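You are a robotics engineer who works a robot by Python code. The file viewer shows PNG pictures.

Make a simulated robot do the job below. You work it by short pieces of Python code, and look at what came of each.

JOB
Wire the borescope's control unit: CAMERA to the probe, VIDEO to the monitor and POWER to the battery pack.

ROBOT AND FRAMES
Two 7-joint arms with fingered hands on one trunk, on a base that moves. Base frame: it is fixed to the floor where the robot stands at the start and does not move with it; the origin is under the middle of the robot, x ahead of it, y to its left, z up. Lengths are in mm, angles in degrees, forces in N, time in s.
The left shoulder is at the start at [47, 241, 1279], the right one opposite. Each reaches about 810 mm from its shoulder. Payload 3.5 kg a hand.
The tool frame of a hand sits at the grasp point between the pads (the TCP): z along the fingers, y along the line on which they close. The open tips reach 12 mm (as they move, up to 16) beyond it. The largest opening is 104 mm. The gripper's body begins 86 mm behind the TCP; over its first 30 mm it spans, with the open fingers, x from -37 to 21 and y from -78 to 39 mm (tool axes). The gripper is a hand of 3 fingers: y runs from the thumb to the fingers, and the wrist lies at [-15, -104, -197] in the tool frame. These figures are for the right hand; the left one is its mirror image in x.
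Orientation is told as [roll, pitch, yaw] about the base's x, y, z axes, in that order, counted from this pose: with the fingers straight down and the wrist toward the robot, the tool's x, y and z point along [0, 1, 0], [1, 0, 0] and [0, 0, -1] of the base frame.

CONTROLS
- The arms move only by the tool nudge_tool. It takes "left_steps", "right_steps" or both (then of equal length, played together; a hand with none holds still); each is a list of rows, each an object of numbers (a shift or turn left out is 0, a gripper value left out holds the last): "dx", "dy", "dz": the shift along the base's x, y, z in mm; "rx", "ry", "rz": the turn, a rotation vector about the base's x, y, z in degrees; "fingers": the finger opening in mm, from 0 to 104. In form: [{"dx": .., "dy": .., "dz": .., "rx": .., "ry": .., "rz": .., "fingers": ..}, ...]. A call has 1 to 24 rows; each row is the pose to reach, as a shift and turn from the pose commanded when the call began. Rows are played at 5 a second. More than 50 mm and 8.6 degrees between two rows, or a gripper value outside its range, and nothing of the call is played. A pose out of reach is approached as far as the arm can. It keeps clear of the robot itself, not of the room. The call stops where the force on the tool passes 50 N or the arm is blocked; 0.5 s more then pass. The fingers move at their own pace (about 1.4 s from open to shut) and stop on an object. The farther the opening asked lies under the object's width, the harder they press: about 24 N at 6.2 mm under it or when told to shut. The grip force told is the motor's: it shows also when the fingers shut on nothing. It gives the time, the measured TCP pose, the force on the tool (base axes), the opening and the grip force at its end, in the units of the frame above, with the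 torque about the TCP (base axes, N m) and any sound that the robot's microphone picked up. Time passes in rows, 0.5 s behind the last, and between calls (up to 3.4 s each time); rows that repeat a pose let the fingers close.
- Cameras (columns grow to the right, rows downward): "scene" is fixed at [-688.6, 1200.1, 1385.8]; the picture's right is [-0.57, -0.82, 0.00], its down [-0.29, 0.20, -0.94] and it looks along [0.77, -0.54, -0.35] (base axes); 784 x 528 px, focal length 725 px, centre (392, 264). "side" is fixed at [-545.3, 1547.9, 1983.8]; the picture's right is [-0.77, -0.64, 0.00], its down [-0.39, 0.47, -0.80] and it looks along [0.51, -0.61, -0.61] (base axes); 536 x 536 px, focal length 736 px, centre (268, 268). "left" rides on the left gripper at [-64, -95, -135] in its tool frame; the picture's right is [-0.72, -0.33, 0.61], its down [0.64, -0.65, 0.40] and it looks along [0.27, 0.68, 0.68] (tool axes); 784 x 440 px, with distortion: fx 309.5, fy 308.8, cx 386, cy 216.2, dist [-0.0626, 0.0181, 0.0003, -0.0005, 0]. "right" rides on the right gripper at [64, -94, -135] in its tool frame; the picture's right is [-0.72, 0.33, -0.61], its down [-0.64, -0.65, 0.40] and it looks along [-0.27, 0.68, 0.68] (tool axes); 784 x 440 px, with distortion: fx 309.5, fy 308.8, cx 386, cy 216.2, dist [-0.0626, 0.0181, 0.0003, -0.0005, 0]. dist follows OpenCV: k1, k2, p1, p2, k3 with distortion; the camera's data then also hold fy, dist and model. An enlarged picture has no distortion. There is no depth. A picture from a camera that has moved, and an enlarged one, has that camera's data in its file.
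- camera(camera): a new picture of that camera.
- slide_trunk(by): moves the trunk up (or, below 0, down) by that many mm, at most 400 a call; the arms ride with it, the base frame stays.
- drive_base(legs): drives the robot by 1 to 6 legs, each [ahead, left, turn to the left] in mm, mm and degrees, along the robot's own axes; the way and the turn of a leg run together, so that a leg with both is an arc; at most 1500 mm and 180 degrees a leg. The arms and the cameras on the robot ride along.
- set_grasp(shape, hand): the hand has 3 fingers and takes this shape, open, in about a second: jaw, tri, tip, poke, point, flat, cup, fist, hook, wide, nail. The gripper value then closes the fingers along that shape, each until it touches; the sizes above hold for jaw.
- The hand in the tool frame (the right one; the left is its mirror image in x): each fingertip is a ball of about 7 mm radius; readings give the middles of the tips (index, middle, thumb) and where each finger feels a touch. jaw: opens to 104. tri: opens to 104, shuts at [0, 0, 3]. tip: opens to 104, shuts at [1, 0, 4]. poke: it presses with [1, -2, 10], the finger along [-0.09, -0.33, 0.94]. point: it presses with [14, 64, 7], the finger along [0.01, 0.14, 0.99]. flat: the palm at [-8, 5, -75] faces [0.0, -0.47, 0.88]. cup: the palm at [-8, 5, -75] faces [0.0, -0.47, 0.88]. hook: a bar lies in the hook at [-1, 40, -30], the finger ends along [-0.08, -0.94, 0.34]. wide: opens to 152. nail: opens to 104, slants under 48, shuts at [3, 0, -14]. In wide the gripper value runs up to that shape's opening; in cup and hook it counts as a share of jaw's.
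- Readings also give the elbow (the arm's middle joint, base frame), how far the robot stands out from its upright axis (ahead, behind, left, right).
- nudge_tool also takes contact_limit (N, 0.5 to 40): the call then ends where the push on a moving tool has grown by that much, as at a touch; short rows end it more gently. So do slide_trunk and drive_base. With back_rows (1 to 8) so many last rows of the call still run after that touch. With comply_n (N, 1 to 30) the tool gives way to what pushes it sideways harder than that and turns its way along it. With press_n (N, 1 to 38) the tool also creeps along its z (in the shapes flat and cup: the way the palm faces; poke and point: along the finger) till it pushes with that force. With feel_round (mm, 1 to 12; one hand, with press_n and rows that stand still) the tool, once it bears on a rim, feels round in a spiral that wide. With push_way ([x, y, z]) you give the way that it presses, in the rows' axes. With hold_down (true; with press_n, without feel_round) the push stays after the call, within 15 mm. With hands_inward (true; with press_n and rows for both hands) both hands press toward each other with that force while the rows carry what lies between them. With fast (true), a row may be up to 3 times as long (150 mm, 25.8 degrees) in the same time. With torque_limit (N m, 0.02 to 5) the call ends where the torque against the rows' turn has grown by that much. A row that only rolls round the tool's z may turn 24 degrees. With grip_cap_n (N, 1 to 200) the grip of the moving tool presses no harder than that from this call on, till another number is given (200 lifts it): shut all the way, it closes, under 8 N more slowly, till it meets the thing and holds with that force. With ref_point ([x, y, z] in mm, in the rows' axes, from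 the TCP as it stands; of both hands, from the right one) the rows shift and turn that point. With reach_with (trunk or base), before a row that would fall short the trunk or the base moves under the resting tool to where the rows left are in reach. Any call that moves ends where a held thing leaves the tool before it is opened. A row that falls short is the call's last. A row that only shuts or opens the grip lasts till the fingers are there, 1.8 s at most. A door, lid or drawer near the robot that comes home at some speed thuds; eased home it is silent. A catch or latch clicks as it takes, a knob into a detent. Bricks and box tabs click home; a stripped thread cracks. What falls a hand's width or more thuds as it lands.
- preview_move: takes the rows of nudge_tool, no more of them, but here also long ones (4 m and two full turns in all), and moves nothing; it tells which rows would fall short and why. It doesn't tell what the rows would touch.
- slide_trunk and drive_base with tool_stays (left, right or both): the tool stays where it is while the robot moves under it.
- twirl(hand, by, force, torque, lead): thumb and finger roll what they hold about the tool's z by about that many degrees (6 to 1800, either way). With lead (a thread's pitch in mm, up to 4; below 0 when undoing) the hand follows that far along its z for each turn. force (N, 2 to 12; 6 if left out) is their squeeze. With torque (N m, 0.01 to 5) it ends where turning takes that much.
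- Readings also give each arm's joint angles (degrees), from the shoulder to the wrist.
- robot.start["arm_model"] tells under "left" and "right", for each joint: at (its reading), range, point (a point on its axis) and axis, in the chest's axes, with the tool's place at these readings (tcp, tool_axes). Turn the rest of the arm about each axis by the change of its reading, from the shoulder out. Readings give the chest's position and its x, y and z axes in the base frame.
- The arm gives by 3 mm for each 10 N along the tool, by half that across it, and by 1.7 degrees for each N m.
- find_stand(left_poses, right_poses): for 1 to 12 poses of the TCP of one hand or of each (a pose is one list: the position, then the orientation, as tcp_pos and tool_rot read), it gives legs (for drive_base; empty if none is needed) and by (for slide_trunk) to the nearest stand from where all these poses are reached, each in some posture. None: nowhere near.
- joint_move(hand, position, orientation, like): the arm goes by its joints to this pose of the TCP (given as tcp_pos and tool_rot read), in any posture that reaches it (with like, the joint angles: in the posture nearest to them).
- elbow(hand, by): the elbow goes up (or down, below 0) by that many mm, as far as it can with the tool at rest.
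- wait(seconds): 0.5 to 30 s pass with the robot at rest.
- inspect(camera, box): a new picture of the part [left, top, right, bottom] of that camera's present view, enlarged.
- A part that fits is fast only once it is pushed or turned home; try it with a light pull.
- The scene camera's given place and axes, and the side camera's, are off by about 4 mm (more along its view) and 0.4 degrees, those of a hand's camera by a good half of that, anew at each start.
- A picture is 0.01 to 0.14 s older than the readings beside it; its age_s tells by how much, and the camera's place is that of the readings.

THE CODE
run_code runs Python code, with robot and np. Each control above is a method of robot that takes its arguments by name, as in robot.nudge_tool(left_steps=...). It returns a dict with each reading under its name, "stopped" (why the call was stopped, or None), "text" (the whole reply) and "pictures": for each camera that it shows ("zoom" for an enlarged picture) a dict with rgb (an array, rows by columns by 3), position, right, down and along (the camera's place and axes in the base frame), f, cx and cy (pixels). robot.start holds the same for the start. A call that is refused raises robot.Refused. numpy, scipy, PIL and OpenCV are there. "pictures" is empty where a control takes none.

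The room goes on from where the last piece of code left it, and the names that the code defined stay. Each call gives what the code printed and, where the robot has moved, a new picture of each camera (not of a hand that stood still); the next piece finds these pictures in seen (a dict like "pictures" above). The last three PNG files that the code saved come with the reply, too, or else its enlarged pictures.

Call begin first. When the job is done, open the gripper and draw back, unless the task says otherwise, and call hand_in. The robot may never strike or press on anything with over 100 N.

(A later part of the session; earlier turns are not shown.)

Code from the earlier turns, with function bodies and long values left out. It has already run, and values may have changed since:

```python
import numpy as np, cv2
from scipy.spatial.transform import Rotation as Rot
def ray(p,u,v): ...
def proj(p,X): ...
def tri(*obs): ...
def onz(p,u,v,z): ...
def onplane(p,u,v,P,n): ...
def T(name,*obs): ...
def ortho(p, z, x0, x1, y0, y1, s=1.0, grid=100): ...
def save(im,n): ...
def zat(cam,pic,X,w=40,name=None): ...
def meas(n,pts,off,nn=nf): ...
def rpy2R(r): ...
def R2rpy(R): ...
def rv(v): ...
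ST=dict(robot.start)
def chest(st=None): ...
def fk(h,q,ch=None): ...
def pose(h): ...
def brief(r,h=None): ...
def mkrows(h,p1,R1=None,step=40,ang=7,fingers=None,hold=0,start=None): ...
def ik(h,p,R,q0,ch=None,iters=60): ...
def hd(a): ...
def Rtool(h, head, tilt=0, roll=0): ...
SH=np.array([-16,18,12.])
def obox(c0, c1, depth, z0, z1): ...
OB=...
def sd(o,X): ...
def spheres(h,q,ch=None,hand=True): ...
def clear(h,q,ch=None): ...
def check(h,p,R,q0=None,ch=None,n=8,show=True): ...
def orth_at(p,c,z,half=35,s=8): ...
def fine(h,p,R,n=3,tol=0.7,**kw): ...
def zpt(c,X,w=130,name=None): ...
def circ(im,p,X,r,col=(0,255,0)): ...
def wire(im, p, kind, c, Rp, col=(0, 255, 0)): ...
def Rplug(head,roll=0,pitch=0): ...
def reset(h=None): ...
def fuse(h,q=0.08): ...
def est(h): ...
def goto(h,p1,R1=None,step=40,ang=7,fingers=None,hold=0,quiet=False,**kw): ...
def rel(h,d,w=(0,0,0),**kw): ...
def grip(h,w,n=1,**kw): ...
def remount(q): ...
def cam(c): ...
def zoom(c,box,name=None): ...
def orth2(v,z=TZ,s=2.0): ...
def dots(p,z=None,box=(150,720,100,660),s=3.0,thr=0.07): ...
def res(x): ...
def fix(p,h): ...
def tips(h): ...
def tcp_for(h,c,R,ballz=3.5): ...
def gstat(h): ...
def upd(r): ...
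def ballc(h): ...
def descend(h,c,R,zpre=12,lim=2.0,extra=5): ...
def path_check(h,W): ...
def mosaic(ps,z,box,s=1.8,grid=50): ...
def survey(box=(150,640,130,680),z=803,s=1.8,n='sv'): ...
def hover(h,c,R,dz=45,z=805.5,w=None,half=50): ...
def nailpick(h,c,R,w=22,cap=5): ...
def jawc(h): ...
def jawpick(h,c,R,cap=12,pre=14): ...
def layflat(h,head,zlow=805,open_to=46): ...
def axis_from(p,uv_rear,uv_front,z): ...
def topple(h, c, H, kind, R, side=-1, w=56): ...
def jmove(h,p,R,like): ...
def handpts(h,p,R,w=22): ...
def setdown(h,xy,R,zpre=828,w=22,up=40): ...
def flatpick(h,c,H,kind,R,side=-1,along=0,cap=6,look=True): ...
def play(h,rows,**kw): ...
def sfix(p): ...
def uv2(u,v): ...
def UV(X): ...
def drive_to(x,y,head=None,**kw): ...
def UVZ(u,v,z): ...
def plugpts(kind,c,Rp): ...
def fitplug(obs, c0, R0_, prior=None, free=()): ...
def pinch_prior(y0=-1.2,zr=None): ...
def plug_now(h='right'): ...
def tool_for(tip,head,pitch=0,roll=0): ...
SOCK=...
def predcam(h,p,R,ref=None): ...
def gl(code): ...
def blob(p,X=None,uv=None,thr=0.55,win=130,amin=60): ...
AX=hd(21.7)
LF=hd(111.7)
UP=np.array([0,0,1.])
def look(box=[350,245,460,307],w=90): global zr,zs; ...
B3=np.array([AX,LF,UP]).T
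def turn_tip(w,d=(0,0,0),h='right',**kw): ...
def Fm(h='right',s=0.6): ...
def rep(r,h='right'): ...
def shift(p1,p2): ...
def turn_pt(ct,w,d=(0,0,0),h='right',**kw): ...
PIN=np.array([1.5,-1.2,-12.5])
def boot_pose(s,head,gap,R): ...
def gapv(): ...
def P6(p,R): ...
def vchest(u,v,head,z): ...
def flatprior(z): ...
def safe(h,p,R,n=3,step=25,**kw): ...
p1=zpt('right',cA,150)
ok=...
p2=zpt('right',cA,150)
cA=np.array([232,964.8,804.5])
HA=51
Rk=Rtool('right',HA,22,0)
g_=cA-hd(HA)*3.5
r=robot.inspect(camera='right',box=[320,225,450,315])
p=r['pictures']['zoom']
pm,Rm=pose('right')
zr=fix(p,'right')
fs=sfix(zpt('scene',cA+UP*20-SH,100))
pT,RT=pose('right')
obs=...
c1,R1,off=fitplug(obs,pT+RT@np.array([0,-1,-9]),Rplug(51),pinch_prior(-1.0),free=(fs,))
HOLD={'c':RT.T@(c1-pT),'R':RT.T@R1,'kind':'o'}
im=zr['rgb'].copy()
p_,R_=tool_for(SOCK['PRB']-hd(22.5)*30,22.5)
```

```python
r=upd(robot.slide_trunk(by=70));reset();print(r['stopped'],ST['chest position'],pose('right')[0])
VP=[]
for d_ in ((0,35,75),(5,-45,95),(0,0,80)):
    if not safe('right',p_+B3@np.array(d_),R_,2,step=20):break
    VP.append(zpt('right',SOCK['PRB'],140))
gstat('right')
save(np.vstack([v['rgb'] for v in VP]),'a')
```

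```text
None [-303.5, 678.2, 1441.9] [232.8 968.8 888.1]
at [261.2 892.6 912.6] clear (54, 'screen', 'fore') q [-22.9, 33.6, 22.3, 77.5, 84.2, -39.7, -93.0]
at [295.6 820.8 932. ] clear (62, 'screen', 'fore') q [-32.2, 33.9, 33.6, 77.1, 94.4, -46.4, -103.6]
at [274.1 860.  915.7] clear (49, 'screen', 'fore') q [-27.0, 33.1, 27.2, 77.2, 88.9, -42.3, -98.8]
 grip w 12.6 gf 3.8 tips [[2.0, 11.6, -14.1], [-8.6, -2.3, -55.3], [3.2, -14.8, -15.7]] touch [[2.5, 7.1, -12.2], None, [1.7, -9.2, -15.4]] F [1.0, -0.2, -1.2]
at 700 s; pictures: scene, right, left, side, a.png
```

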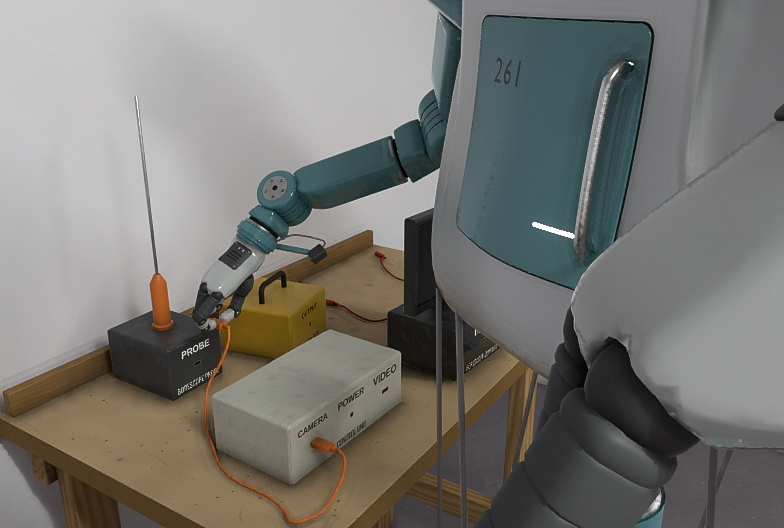

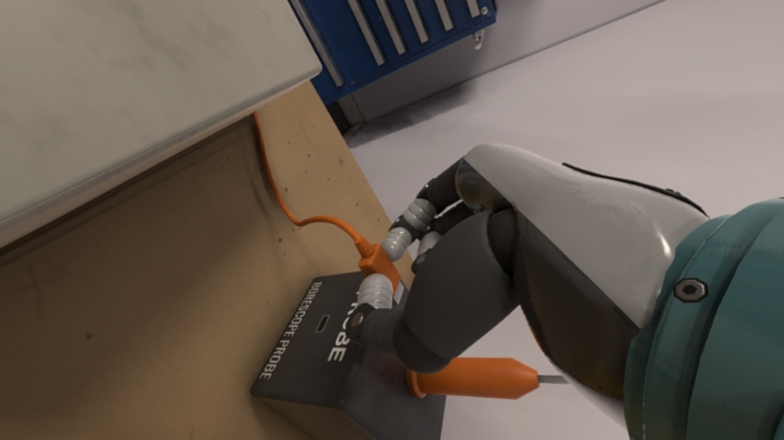

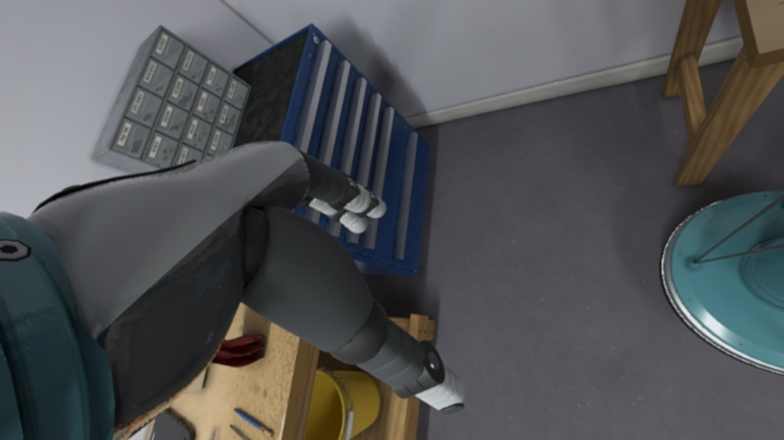

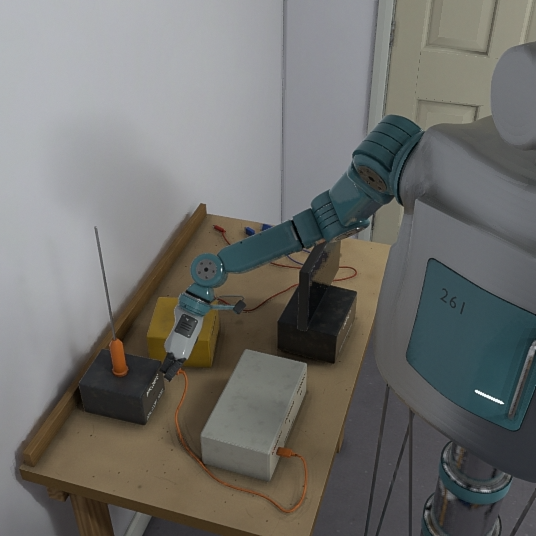

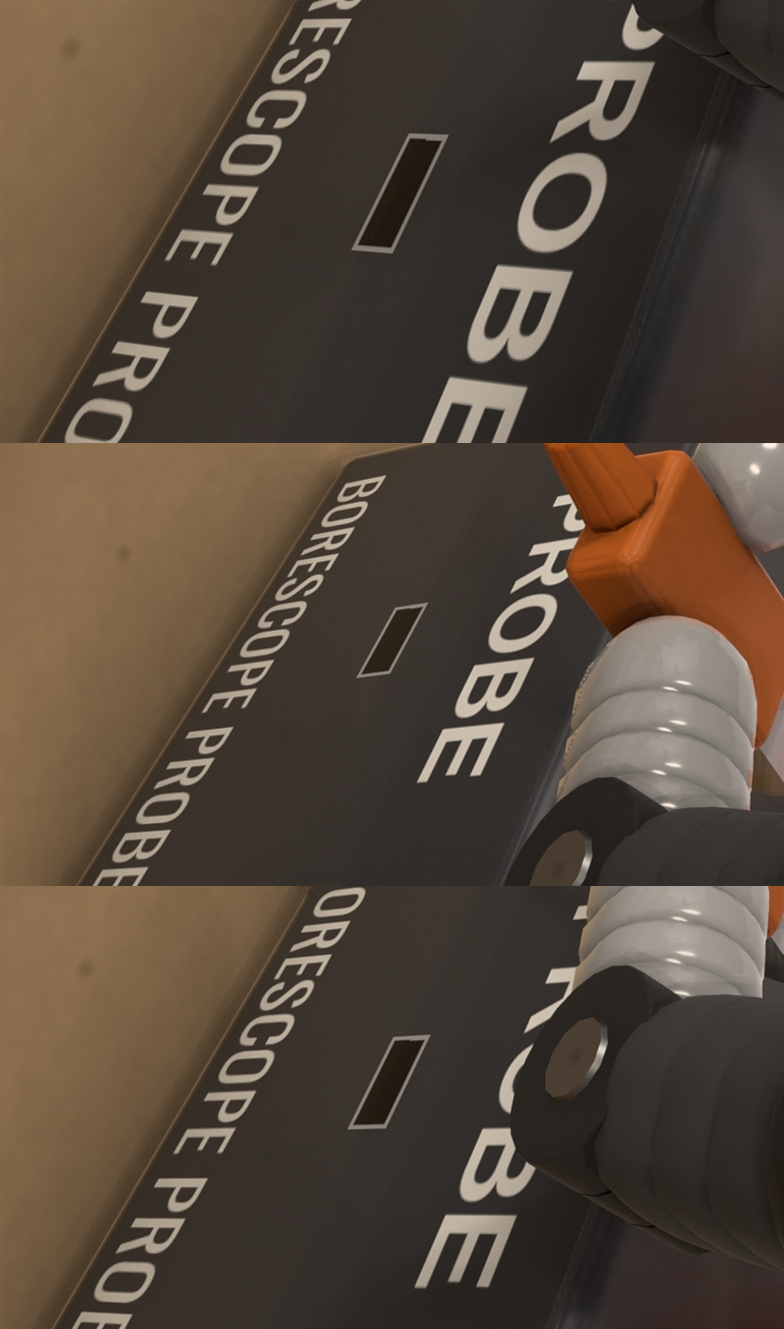

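```python
o_=[(VP[0],400.3,193),(VP[1],392.5,197.5),(VP[2],389,196.5)]
print(tri(*o_),[onz(*o,844.5).round(1).tolist() for o in o_])
def edgehead(p,a_,b_,z):
    A_,B_=onz(p,*a_,z),onz(p,*b_,z);d_=A_-B_;return round((np.degrees(np.arctan2(d_[1],d_[0]))-90),1),A_.round(1),B_.round(1)
print(edgehead(VP[0],(293,10),(40,440),802),edgehead(VP[1],(338,25),(80,440),802),edgehead(VP[2],(308,2),(55,440),802))
SOCK['PRB']=np.mean([onz(*o,844.5) for o in o_],0)
zr=zoom('right',[320,225,450,315]);c,Rp=plug_now();zs=zpt('scene',c-SH,90)
im=zr['rgb'].copy();wire(im,zr,'o',c,Rp);save(im,'a');save(zs['rgb'],'b');save(zr['rgb'],'c')
```

```text
(array([316.1, 876.7, 844.4]), array([0.9, 0.3, 0.6])) [[316.9, 877.5, 844.5], [315.7, 876.3, 844.5], [315.6, 876.0, 844.5]]
(np.float64(23.3), array([308.4, 902.9, 802. ]), array([331.5, 849.3, 802. ])) (np.float64(24.5), array([296.7, 922.3, 802. ]), array([334.3, 839.6, 802. ])) (np.float64(24.3), array([301.2, 912.9, 802. ]), array([331.9, 844.9, 802. ]))
at 700 s; pictures: a.png, b.png, c.png
```

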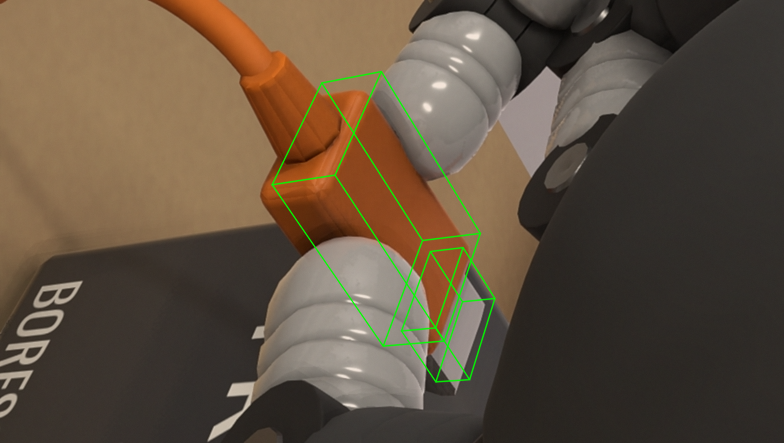

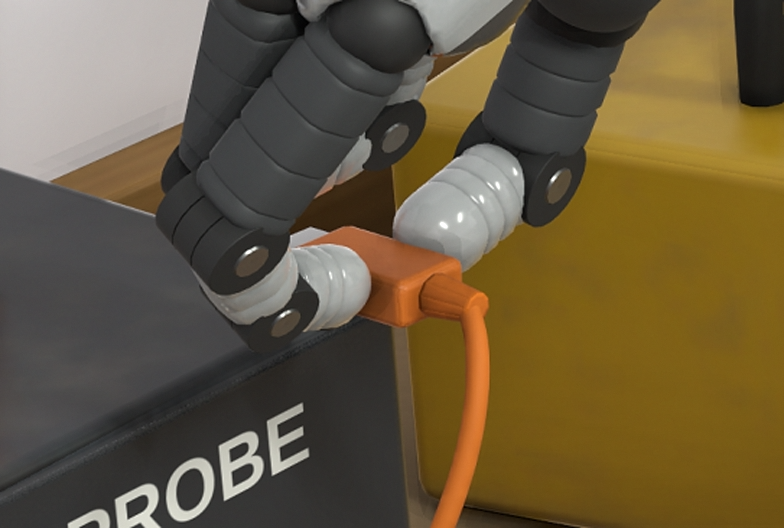

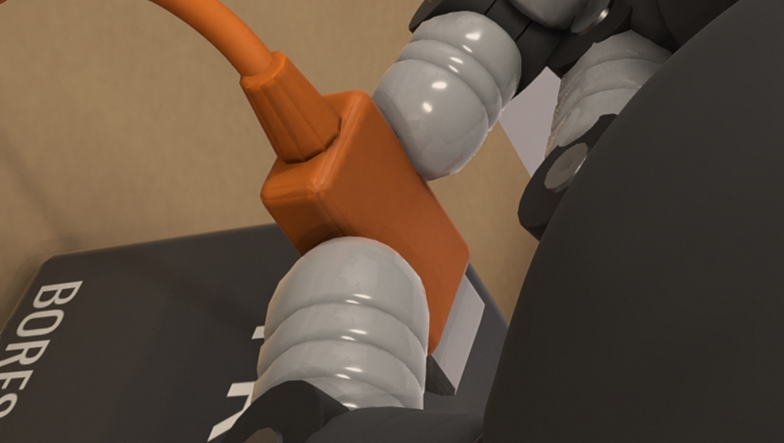

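```python
def setaxis(H):
    global AX,LF,B3,HI
    HI=H;AX=hd(H);LF=hd(H+90);B3=np.array([AX,LF,UP]).T
setaxis(24.0)
p_,R_=tool_for(SOCK['PRB']-AX*5,HI,1.0)
path_check('right',[(p_-AX*20,R_),(p_,R_)])
if safe('right',p_-AX*20,R_,3,step=15):
    goto('right',p_,R_,step=4,contact_limit=2)
c,Rp=plug_now()
def look2(S,box=[360,255,440,315]):
    global zr,zs
    zr=zoom('right',box);zs=zpt('scene',S-AX*14-SH,70)
    im=zr['rgb'].copy();save(im,'a');save(zs['rgb'],'b')
look2(SOCK['PRB']);print(proj(zr,SOCK['PRB']),proj(zr,c+22*Rp[:,0]),((c+22*Rp[:,0]-SOCK['PRB'])@B3).round(1))
```

```text
err 0/0 end (16, 'cu', 'cam') worst (16, 'cu', 'cam') q [ -11.   29.   26.   50.   96.  -45. -126.] elbow [  87.  614. 1186.]
err 0/0 end (24, 'cu', 'cam') worst (17, 'cu', 'cam') q [  -6.   31.   26.   41.   97.  -47. -130.] elbow [ 101.  637. 1191.]
at [275.9 859.7 834.4] clear (16, 'cu', 'cam') q [-11.0, 28.8, 26.2, 49.3, 95.4, -45.3, -125.5]
t704 stopped=None
 right pos [293.7, 869.0, 835.7] rot [-21.1, -4.1, 116.6] F [0.4, -0.5, -0.4] M [0.02, 0.04, 0.04] w 12.6 gf 3.7 elbow [101.5, 639.9, 1191.2] q [-5.5, 31.1, 26.1, 41.1, 95.9, -47.5, -129.4]
 right_touch: [[1.4, 7.6, -13.0], None, [1.7, -8.9, -15.0]]
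[409.8 329.1] [382.6 279.8] [-5.5  0.4 -0. ]
at 704 s; pictures: scene, right, side, a.png, b.png
```

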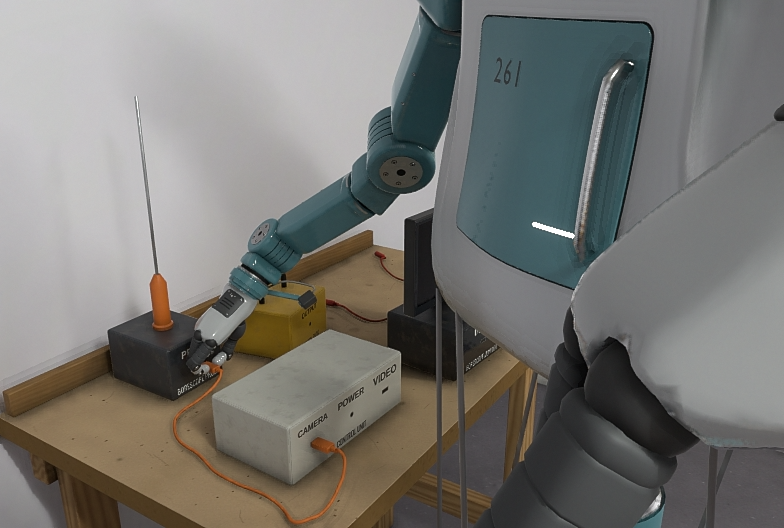

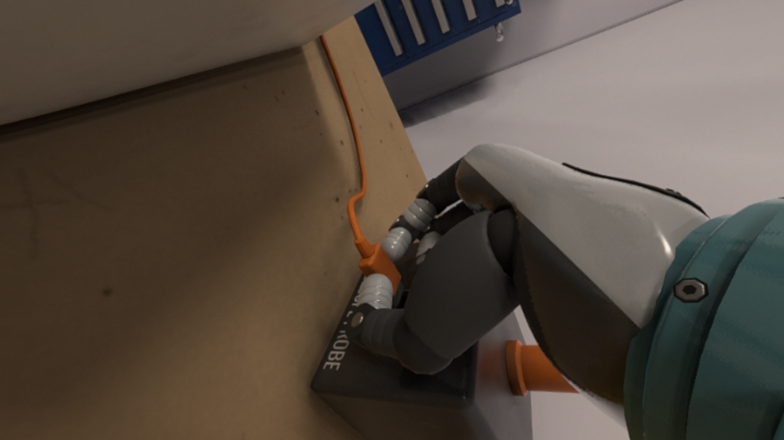

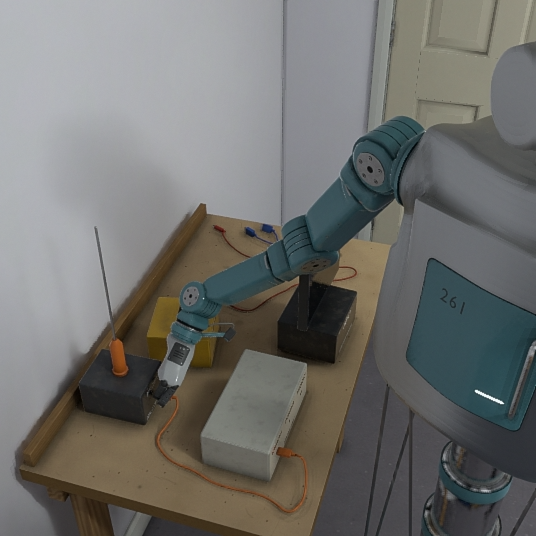

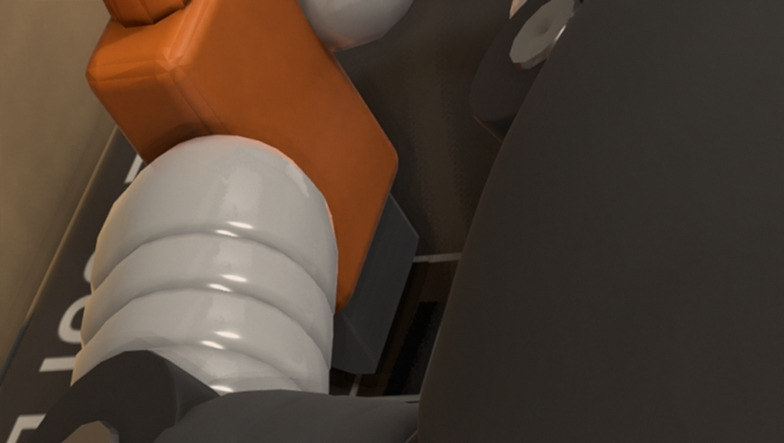

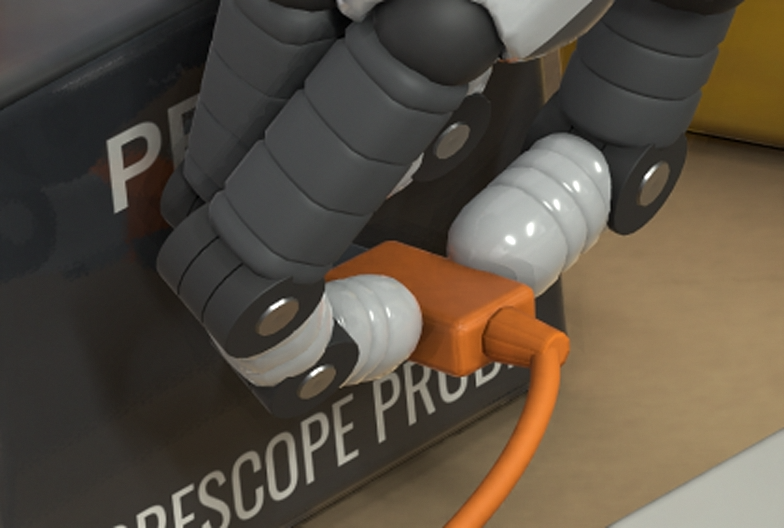

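```python
def jac(p,X):
    u0=proj(p,X);return np.array([proj(p,X+d_)-u0 for d_ in (AX,LF,UP)]).round(2)
print(jac(zr,SOCK['PRB']))
rel('right',LF*0.8+UP*0.5,step=1,quiet=True)
pC=pose('right')[0]
r=rel('right',AX*9,step=0.6,contact_limit=1.5,quiet=True);rep(r)
def enh(im,g=0.6):return (255*(im/255.)**g).astype(np.uint8)
look2(SOCK['PRB']);save(enh(zr['rgb']),'a')
```

```text
[[  5.1   8.1]
 [  3.1 -10.1]
 [ 11.   -0.7]]
t707 stopped=stopped in row 10 (right hand): the force on the tool changed by as much as was asked; the commanded pose now lies on the row's line, as far along as the tool got
 right pos [297.8, 870.6, 834.9] rot [-21.2, -4.0, 116.6] F [-0.2, -0.3, 0.7] M [-0.01, -0.02, -0.01] w 12.7 gf 2.9 elbow [103.5, 645.6, 1190.7] q [-4.2, 31.6, 26.1, 39.2, 96.0, -47.8, -130.3]
 right_touch: [[1.5, 6.9, -12.3], None, [2.0, -9.5, -15.1]]
[ 4.3 -0.1 -0.8] F [-0.3 -0.2  0.7] M [-0. -0. -0.] gf 2.9 w 12.7 stopped in row 10 (right hand): the force on the tool changed by as much as was asked; the commanded pose now lies on the row's line, as far along as the tool got
at 707 s; pictures: scene, right, side, b.png, a.png
```

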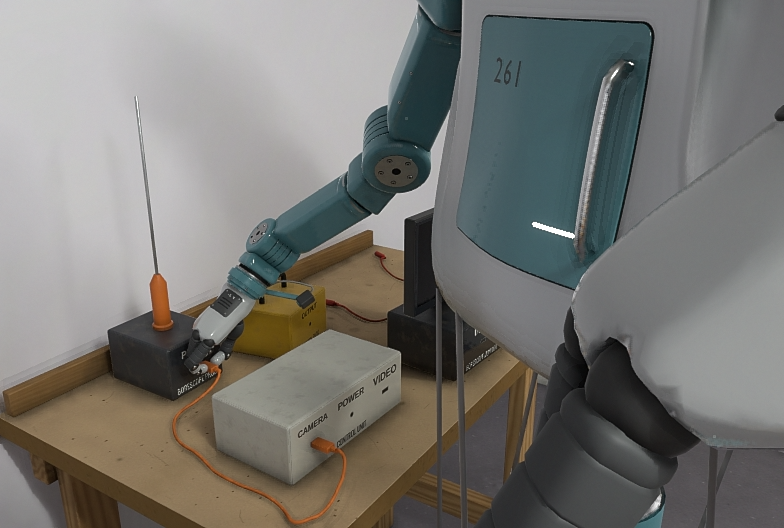

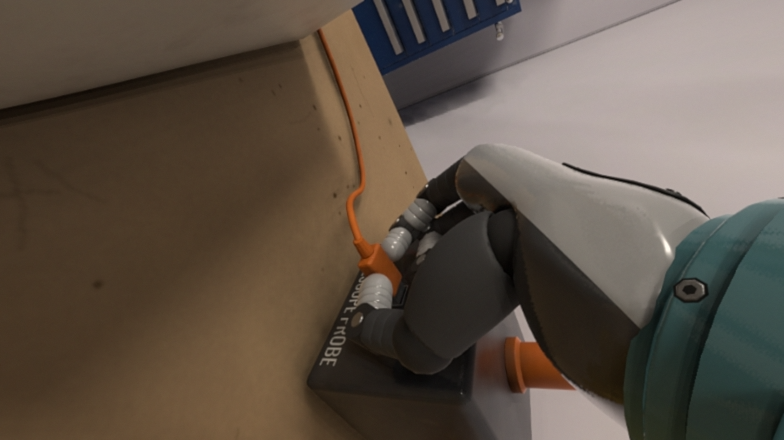

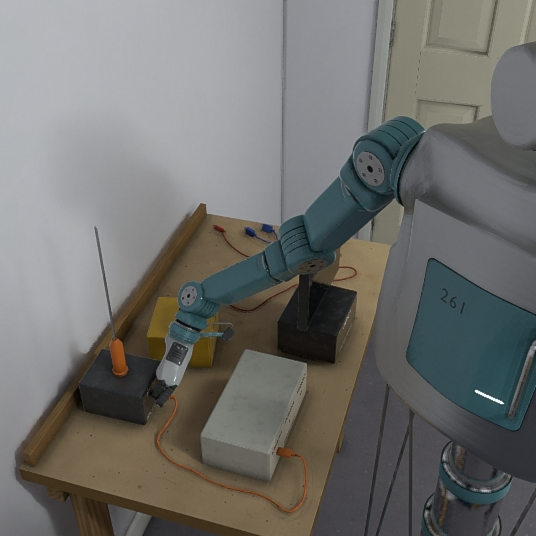

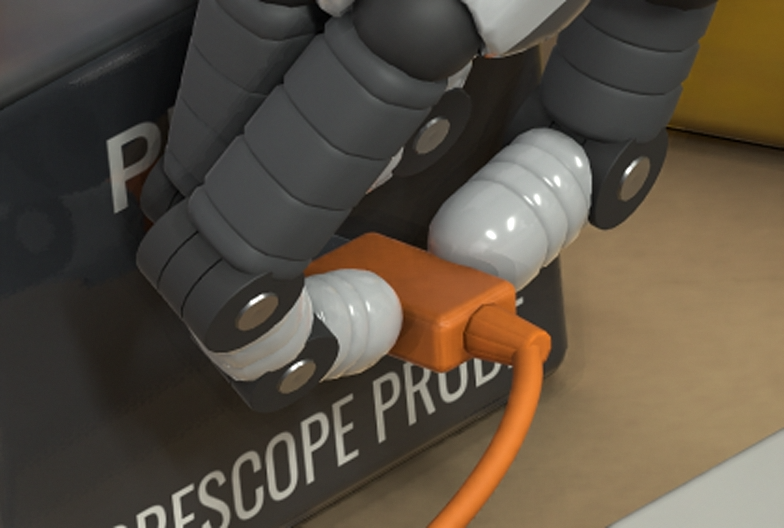

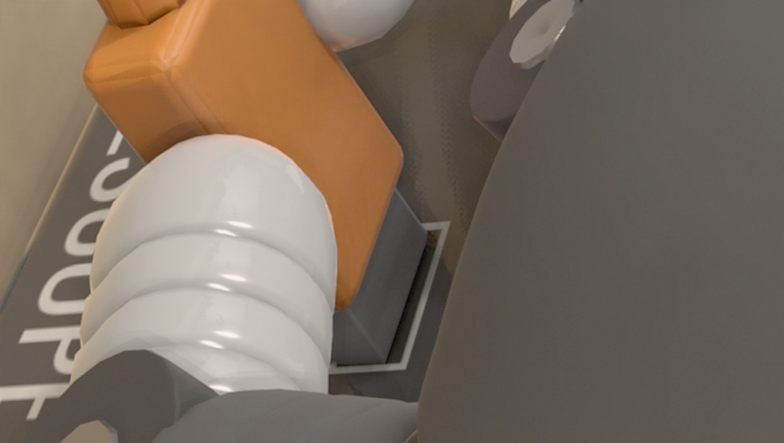

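```python
def boxref(X,w=40):return zpt('scene',np.array(X)-SH,w)
PRBREF=zoom('scene',[105,310,165,350])
def probeshift():
    z=zoom('scene',[105,310,165,350]);return track(PRBREF,z)
def track(p1,p2,m=120):
    g=[cv2.GaussianBlur(cv2.cvtColor(p['rgb'],cv2.COLOR_RGB2GRAY).astype(np.float32),(0,0),2) for p in(p1,p2)]
    t=g[0][m:-m,m:-m];s=cv2.matchTemplate(g[1],t,cv2.TM_CCOEFF_NORMED);_,v,_,loc=cv2.minMaxLoc(s);return (loc[0]-m,loc[1]-m,round(v,2))
rel('right',UP*0.8,step=1,quiet=True)
ims=[]
for i_ in range(8):
    r=rel('right',AX*1.0,step=0.5,quiet=True,hold=2,grip_cap_n=(8 if i_<3 else 14));rep(r);print('   ',ST.get('right_touch'),probeshift())
    if i_%2:ims.append(enh(zoom('right',[350,245,430,315])['rgb']))
    if np.array(r['right_wrist_force'])@AX<-6.5 or ST.get('right_touch',[0,0])[1]:break
while len(ims)<4:ims.append(enh(zoom('right',[350,245,430,315])['rgb']))
save(np.vstack([np.hstack(ims[:2]),np.hstack(ims[2:])]),'a');save(PRBREF['rgb'],'b')
```

```text
[5.  0.6 0.6] F [-1.8 -0.3 -0.1] M [ 0. -0. -0.] gf 4.4 w 12.7 None
    [[2.3, 7.0, -12.8], None, [2.1, -9.1, -14.0]] (0, 0, 1.0)
[ 5.4 -0.4  1.4] F [-2.7 -0.7  0.4] M [ 0. -0.  0.] gf 7.9 w 11.7 None
    [[1.2, 7.8, -11.2], None, [0.4, -9.0, -12.0]] (0, 0, 1.0)
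[6.8 0.3 0.9] F [-3.7  0.2  0.1] M [-0.  -0.1 -0. ] gf 7.8 w 11.6 None
    [[0.9, 6.8, -12.1], None, [0.8, -8.7, -11.6]] (0, 0, 1.0)
[6.8 0.7 0.9] F [-4.1  1.1  0.3] M [-0.  -0.1  0. ] gf 14.0 w 11.5 None
    [[-0.4, 7.5, -9.0], None, [0.2, -9.2, -10.7]] (0, 0, 1.0)
[8.1 2.  0.4] F [-7.6  1.1  1.8] M [-0.  -0.1  0. ] gf 14.0 w 11.0 None
    [[0.7, 6.9, -10.1], None, [0.8, -9.1, -9.7]] (0, 0, 1.0)
at 712 s; pictures: scene, side, a.png, b.png
```

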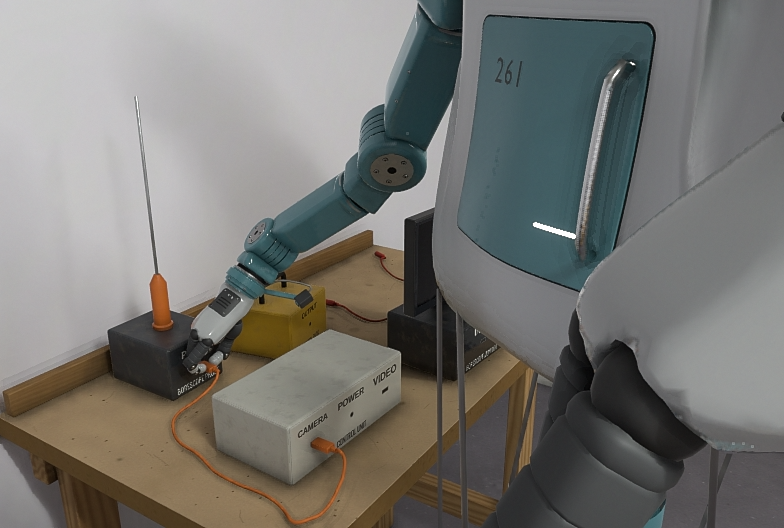

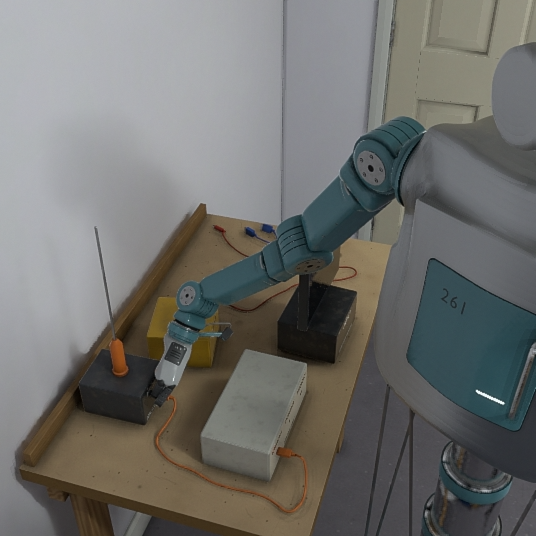

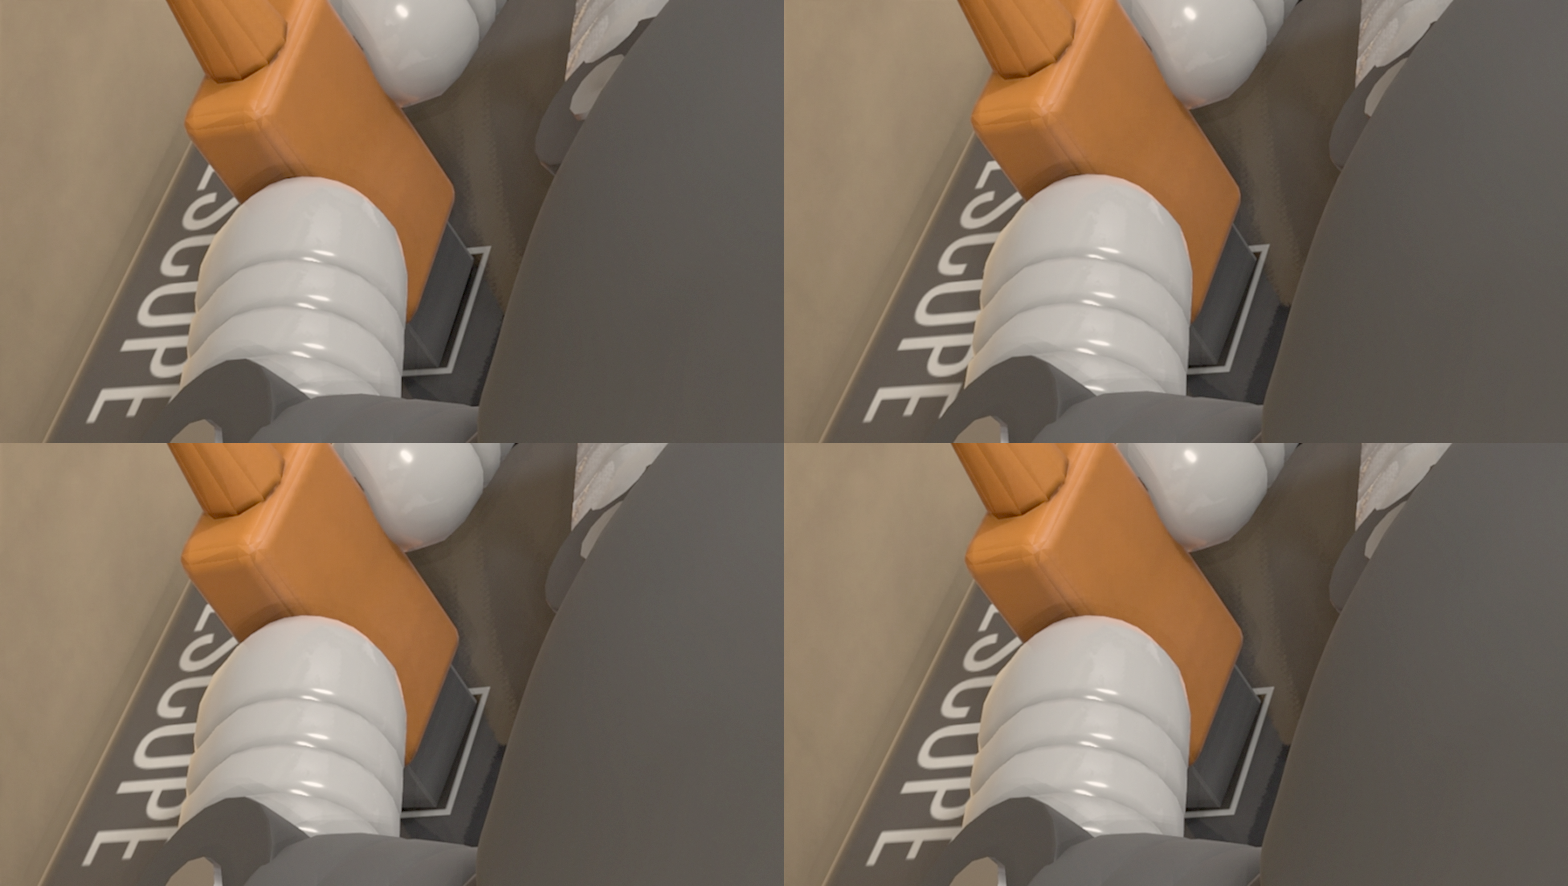

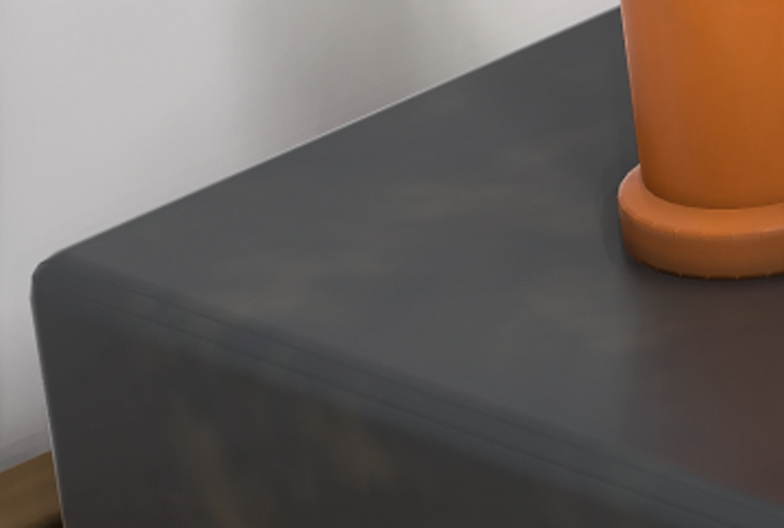

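```python
ims=[]
r=rel('right',-AX*1.5+UP*0.7+LF*0.4,step=0.7,quiet=True);rep(r)
r=turn_tip(-AX*4,quiet=True,ang=1,hold=2);rep(r)
ims.append(enh(zoom('right',[350,245,430,315])['rgb']))
for i_ in range(6):
    r=rel('right',AX*1.0,step=0.5,quiet=True,hold=2,grip_cap_n=18);rep(r);print('   ',ST.get('right_touch'),probeshift())
    if i_%2:ims.append(enh(zoom('right',[350,245,430,315])['rgb']))
    if np.array(r['right_wrist_force'])@AX<-8 or ST.get('right_touch',[0,0])[1]:break
while len(ims)<4:ims.append(enh(zoom('right',[350,245,430,315])['rgb']))
save(np.vstack([np.hstack(ims[:2]),np.hstack(ims[2:])]),'a');save(enh(zpt('scene',SOCK['PRB']-AX*14-SH,70)['rgb']),'b');save(enh(zpt('side',SOCK['PRB']-AX*14-SH,60)['rgb']),'c')
```

```text
[6.1 0.7 1.5] F [-4.4  1.3  0.5] M [-0.  -0.1 -0. ] gf 13.9 w 11.0 None
[7.7 1.  0.7] F [-3.9  0.4 -0.8] M [-0. -0. -0.] gf 14.0 w 11.0 None
[10.4 -0.7  1.4] F [-2.  -3.  -0.2] M [ 0.1 -0.  -0.1] gf 18.2 w 10.1 None
    [[12.1, 5.3, -9.7], None, [4.0, -9.7, -12.2]] (0, 0, 1.0)
[10.2 -0.5  1.2] F [-2.6 -4.   0.3] M [ 0.1 -0.  -0.1] gf 18.3 w 9.9 None
    [[9.7, 5.7, -9.8], None, [2.5, -8.6, -12.5]] (0, 0, 1.0)
[10.3  2.4  0.6] F [-4.2  1.9  0.2] M [ 0. -0.  0.] gf 17.8 w 10.2 None
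    [[3.0, 7.5, -10.4], None, [3.4, -8.9, -10.1]] (0, 0, 1.0)
[10.5  2.   0.2] F [-6.   2.   0.7] M [ 0.  -0.1 -0. ] gf 18.1 w 10.3 None
    [[1.3, 7.1, -10.1], None, [3.0, -8.8, -11.2]] (0, 0, 1.0)
[10.6  2.   0.4] F [-6.6  1.5  0.3] M [-0.  -0.1 -0. ] gf 18.3 w 10.3 None
    [[1.6, 6.9, -9.8], None, [3.0, -9.3, -11.3]] (0, 0, 1.0)
[10.9  1.7  0. ] F [-7.8 -0.5  1.6] M [ 0.  -0.1  0. ] gf 17.9 w 10.3 None
    [[1.4, 6.9, -9.8], None, [1.6, -9.3, -8.9]] (-1, 0, 1.0)
at 720 s; pictures: scene, right, side, a.png, b.png, c.png
```

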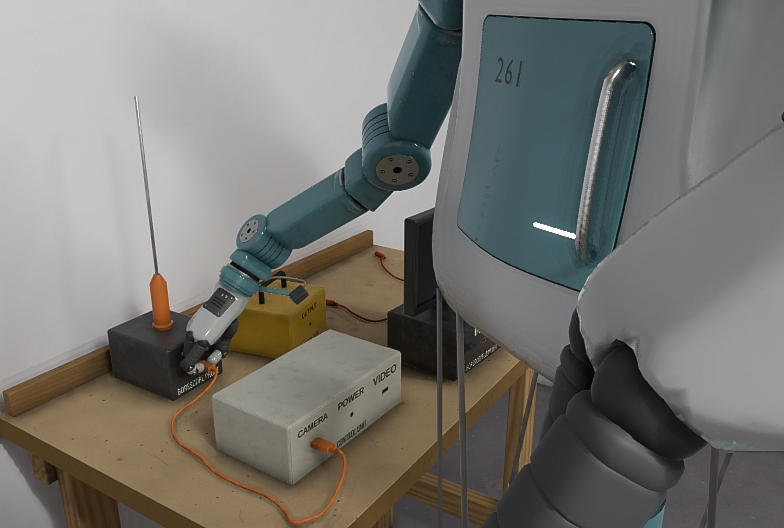

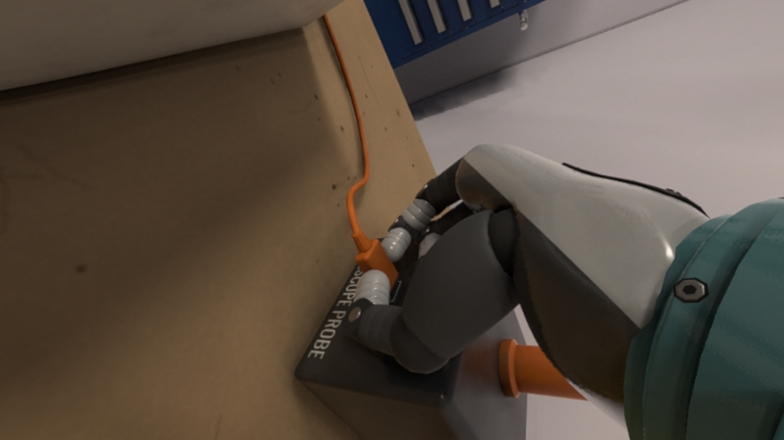

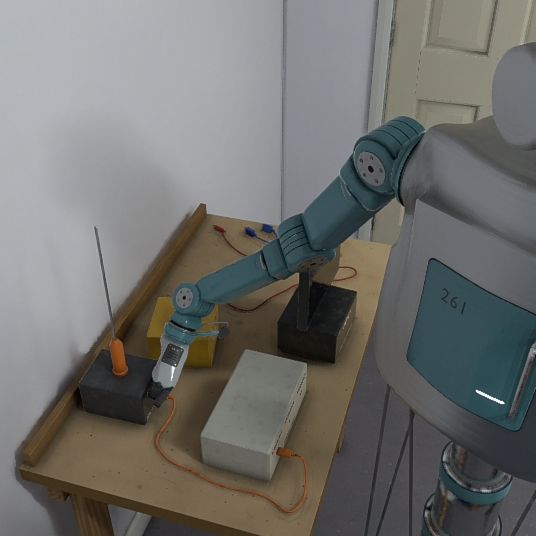

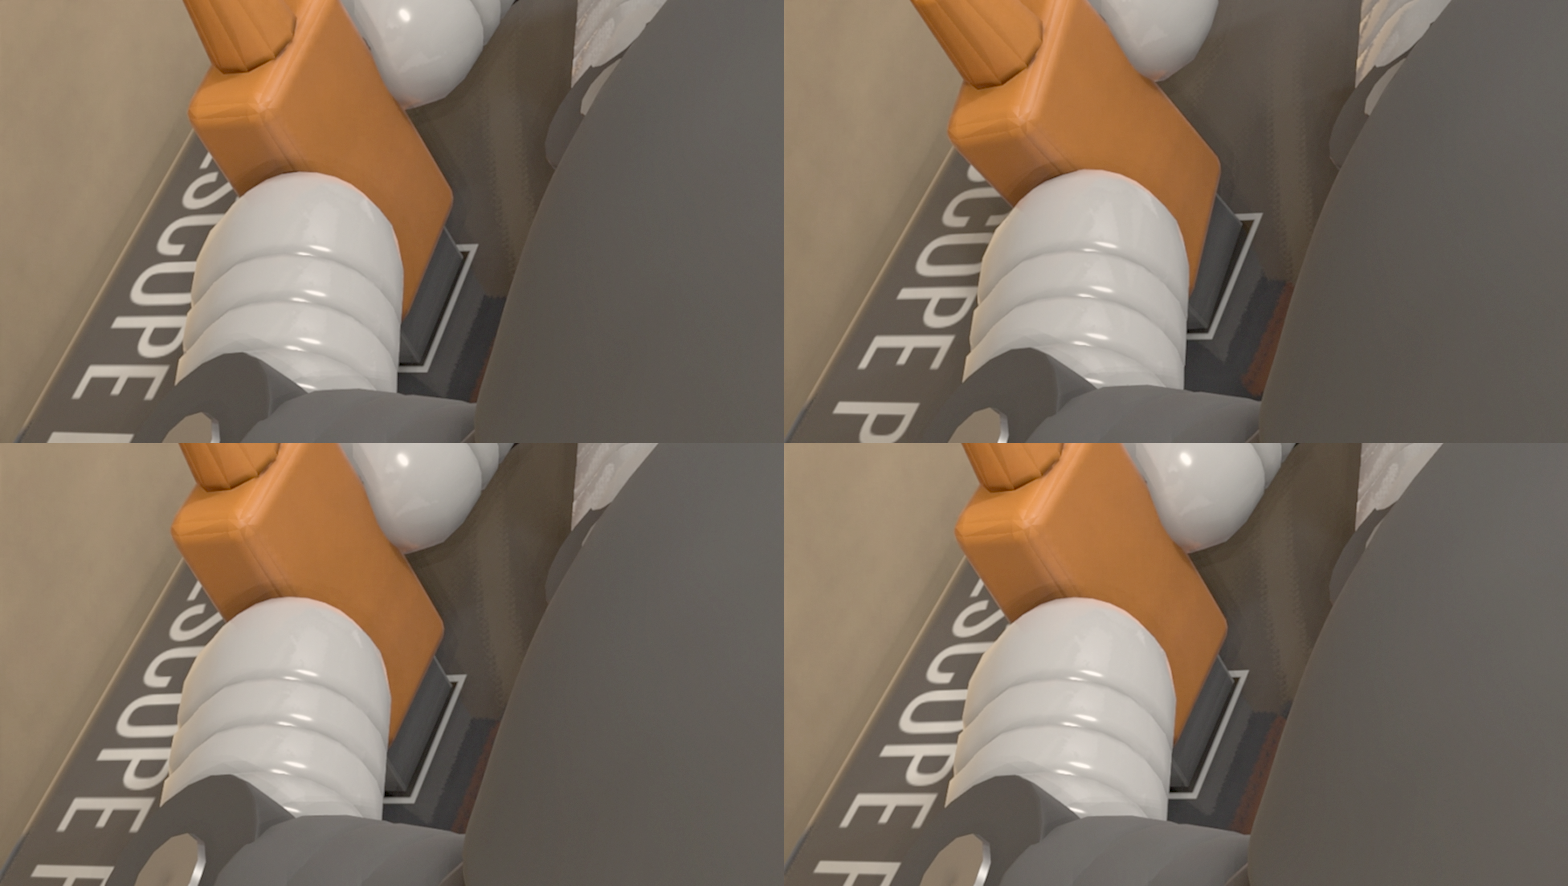

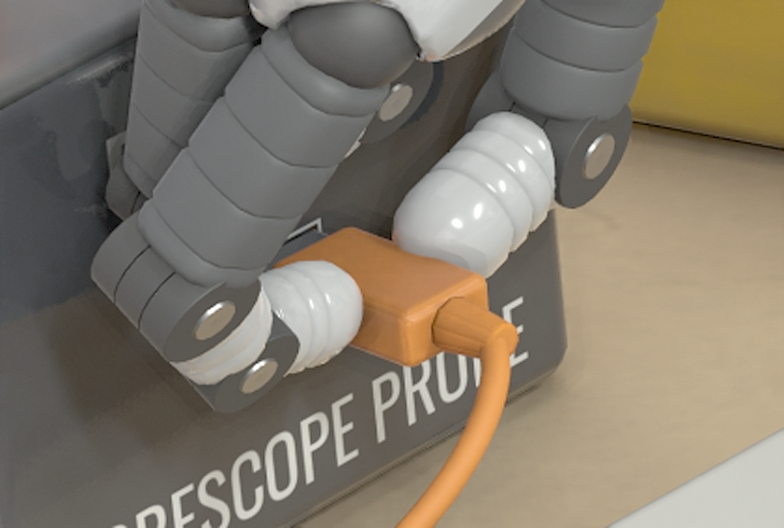

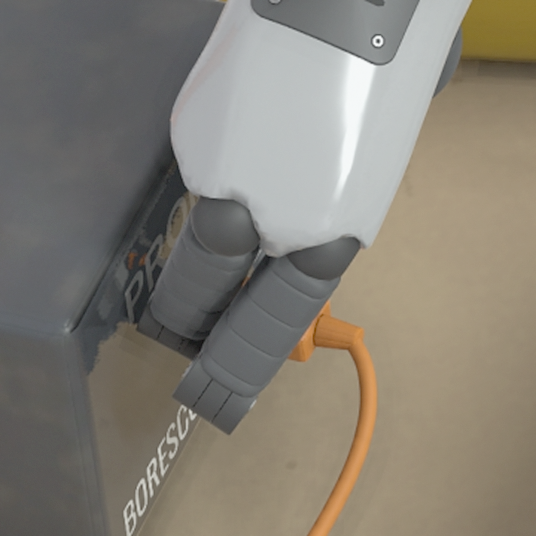

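```python
print(clear('right',ST['right_joint angles']))
def pushin(n=8,d=1.0,Fmax=14,cap=24,chk=None,h='right'):
    ims=[]
    for i_ in range(n):
        r=rel(h,AX*d,step=0.5,quiet=True,hold=2,grip_cap_n=cap);rep(r,h);s=chk() if chk else (0,0);t=ST.get(h+'_touch');print('   ',t,s)
        if 'snap' in r['text'] or 'click' in r['text']:return 'snap'
        if np.array(r[h+'_wrist_force'])@AX<-Fmax:return 'force'
        if t and t[1] and ST[h+'_shape']=='nail':return 'finger'
        if abs(s[0])+abs(s[1])>10:return 'slid'
print(pushin(chk=probeshift))
save(enh(zoom('right',[350,245,430,315])['rgb']),'a');save(enh(zpt('scene',SOCK['PRB']-AX*14-SH,70)['rgb']),'b')
```

```text
(18, 'probe', 'palm')
[11.2 -0.2  1. ] F [-8.4 -1.3  2.4] M [ 0.1 -0.1 -0. ] gf 23.5 w 10.2 None
    [[2.4, 7.1, -10.5], None, [1.9, -9.0, -11.6]] (-1, 0, 1.0)
[11.2 -0.2  1.3] F [-9.6 -0.5  0.9] M [ 0.  -0.1 -0. ] gf 23.7 w 10.2 None
    [[1.8, 6.9, -10.5], None, [2.1, -9.1, -10.7]] (-1, 0, 1.0)
[11.6  0.1  0.9] F [-11.   -1.3   1.9] M [ 0.  -0.1 -0. ] gf 23.0 w 10.3 None
    [[2.0, 7.4, -10.5], None, [2.3, -8.1, -10.7]] (-1, 0, 1.0)
[11.8 -0.   1. ] F [-12.3  -1.1   0.7] M [ 0.  -0.1 -0. ] gf 24.5 w 10.3 None
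    [[2.0, 7.1, -10.5], None, [1.7, -8.7, -11.0]] (-1, 0, 1.0)
[14.1  0.5  1.4] F [-11.2   0.5   1.2] M [ 0.  -0.1  0. ] gf 25.0 w 10.3 None
    [[2.6, 6.8, -10.0], None, [2.2, -9.2, -11.8]] (-1, 0, 1.0)
  !! heard: snap
[15.4 -0.3  0.1] F [-10.8   0.5   1.3] M [-0.  -0.1  0. ] gf 23.8 w 10.3 None
    [[2.3, 6.9, -10.1], [-19.4, 23.7, -27.2], [2.0, -9.1, -10.1]] (-1, 0, 1.0)
snap
at 725 s; pictures: scene, right, side, a.png, b.png
```

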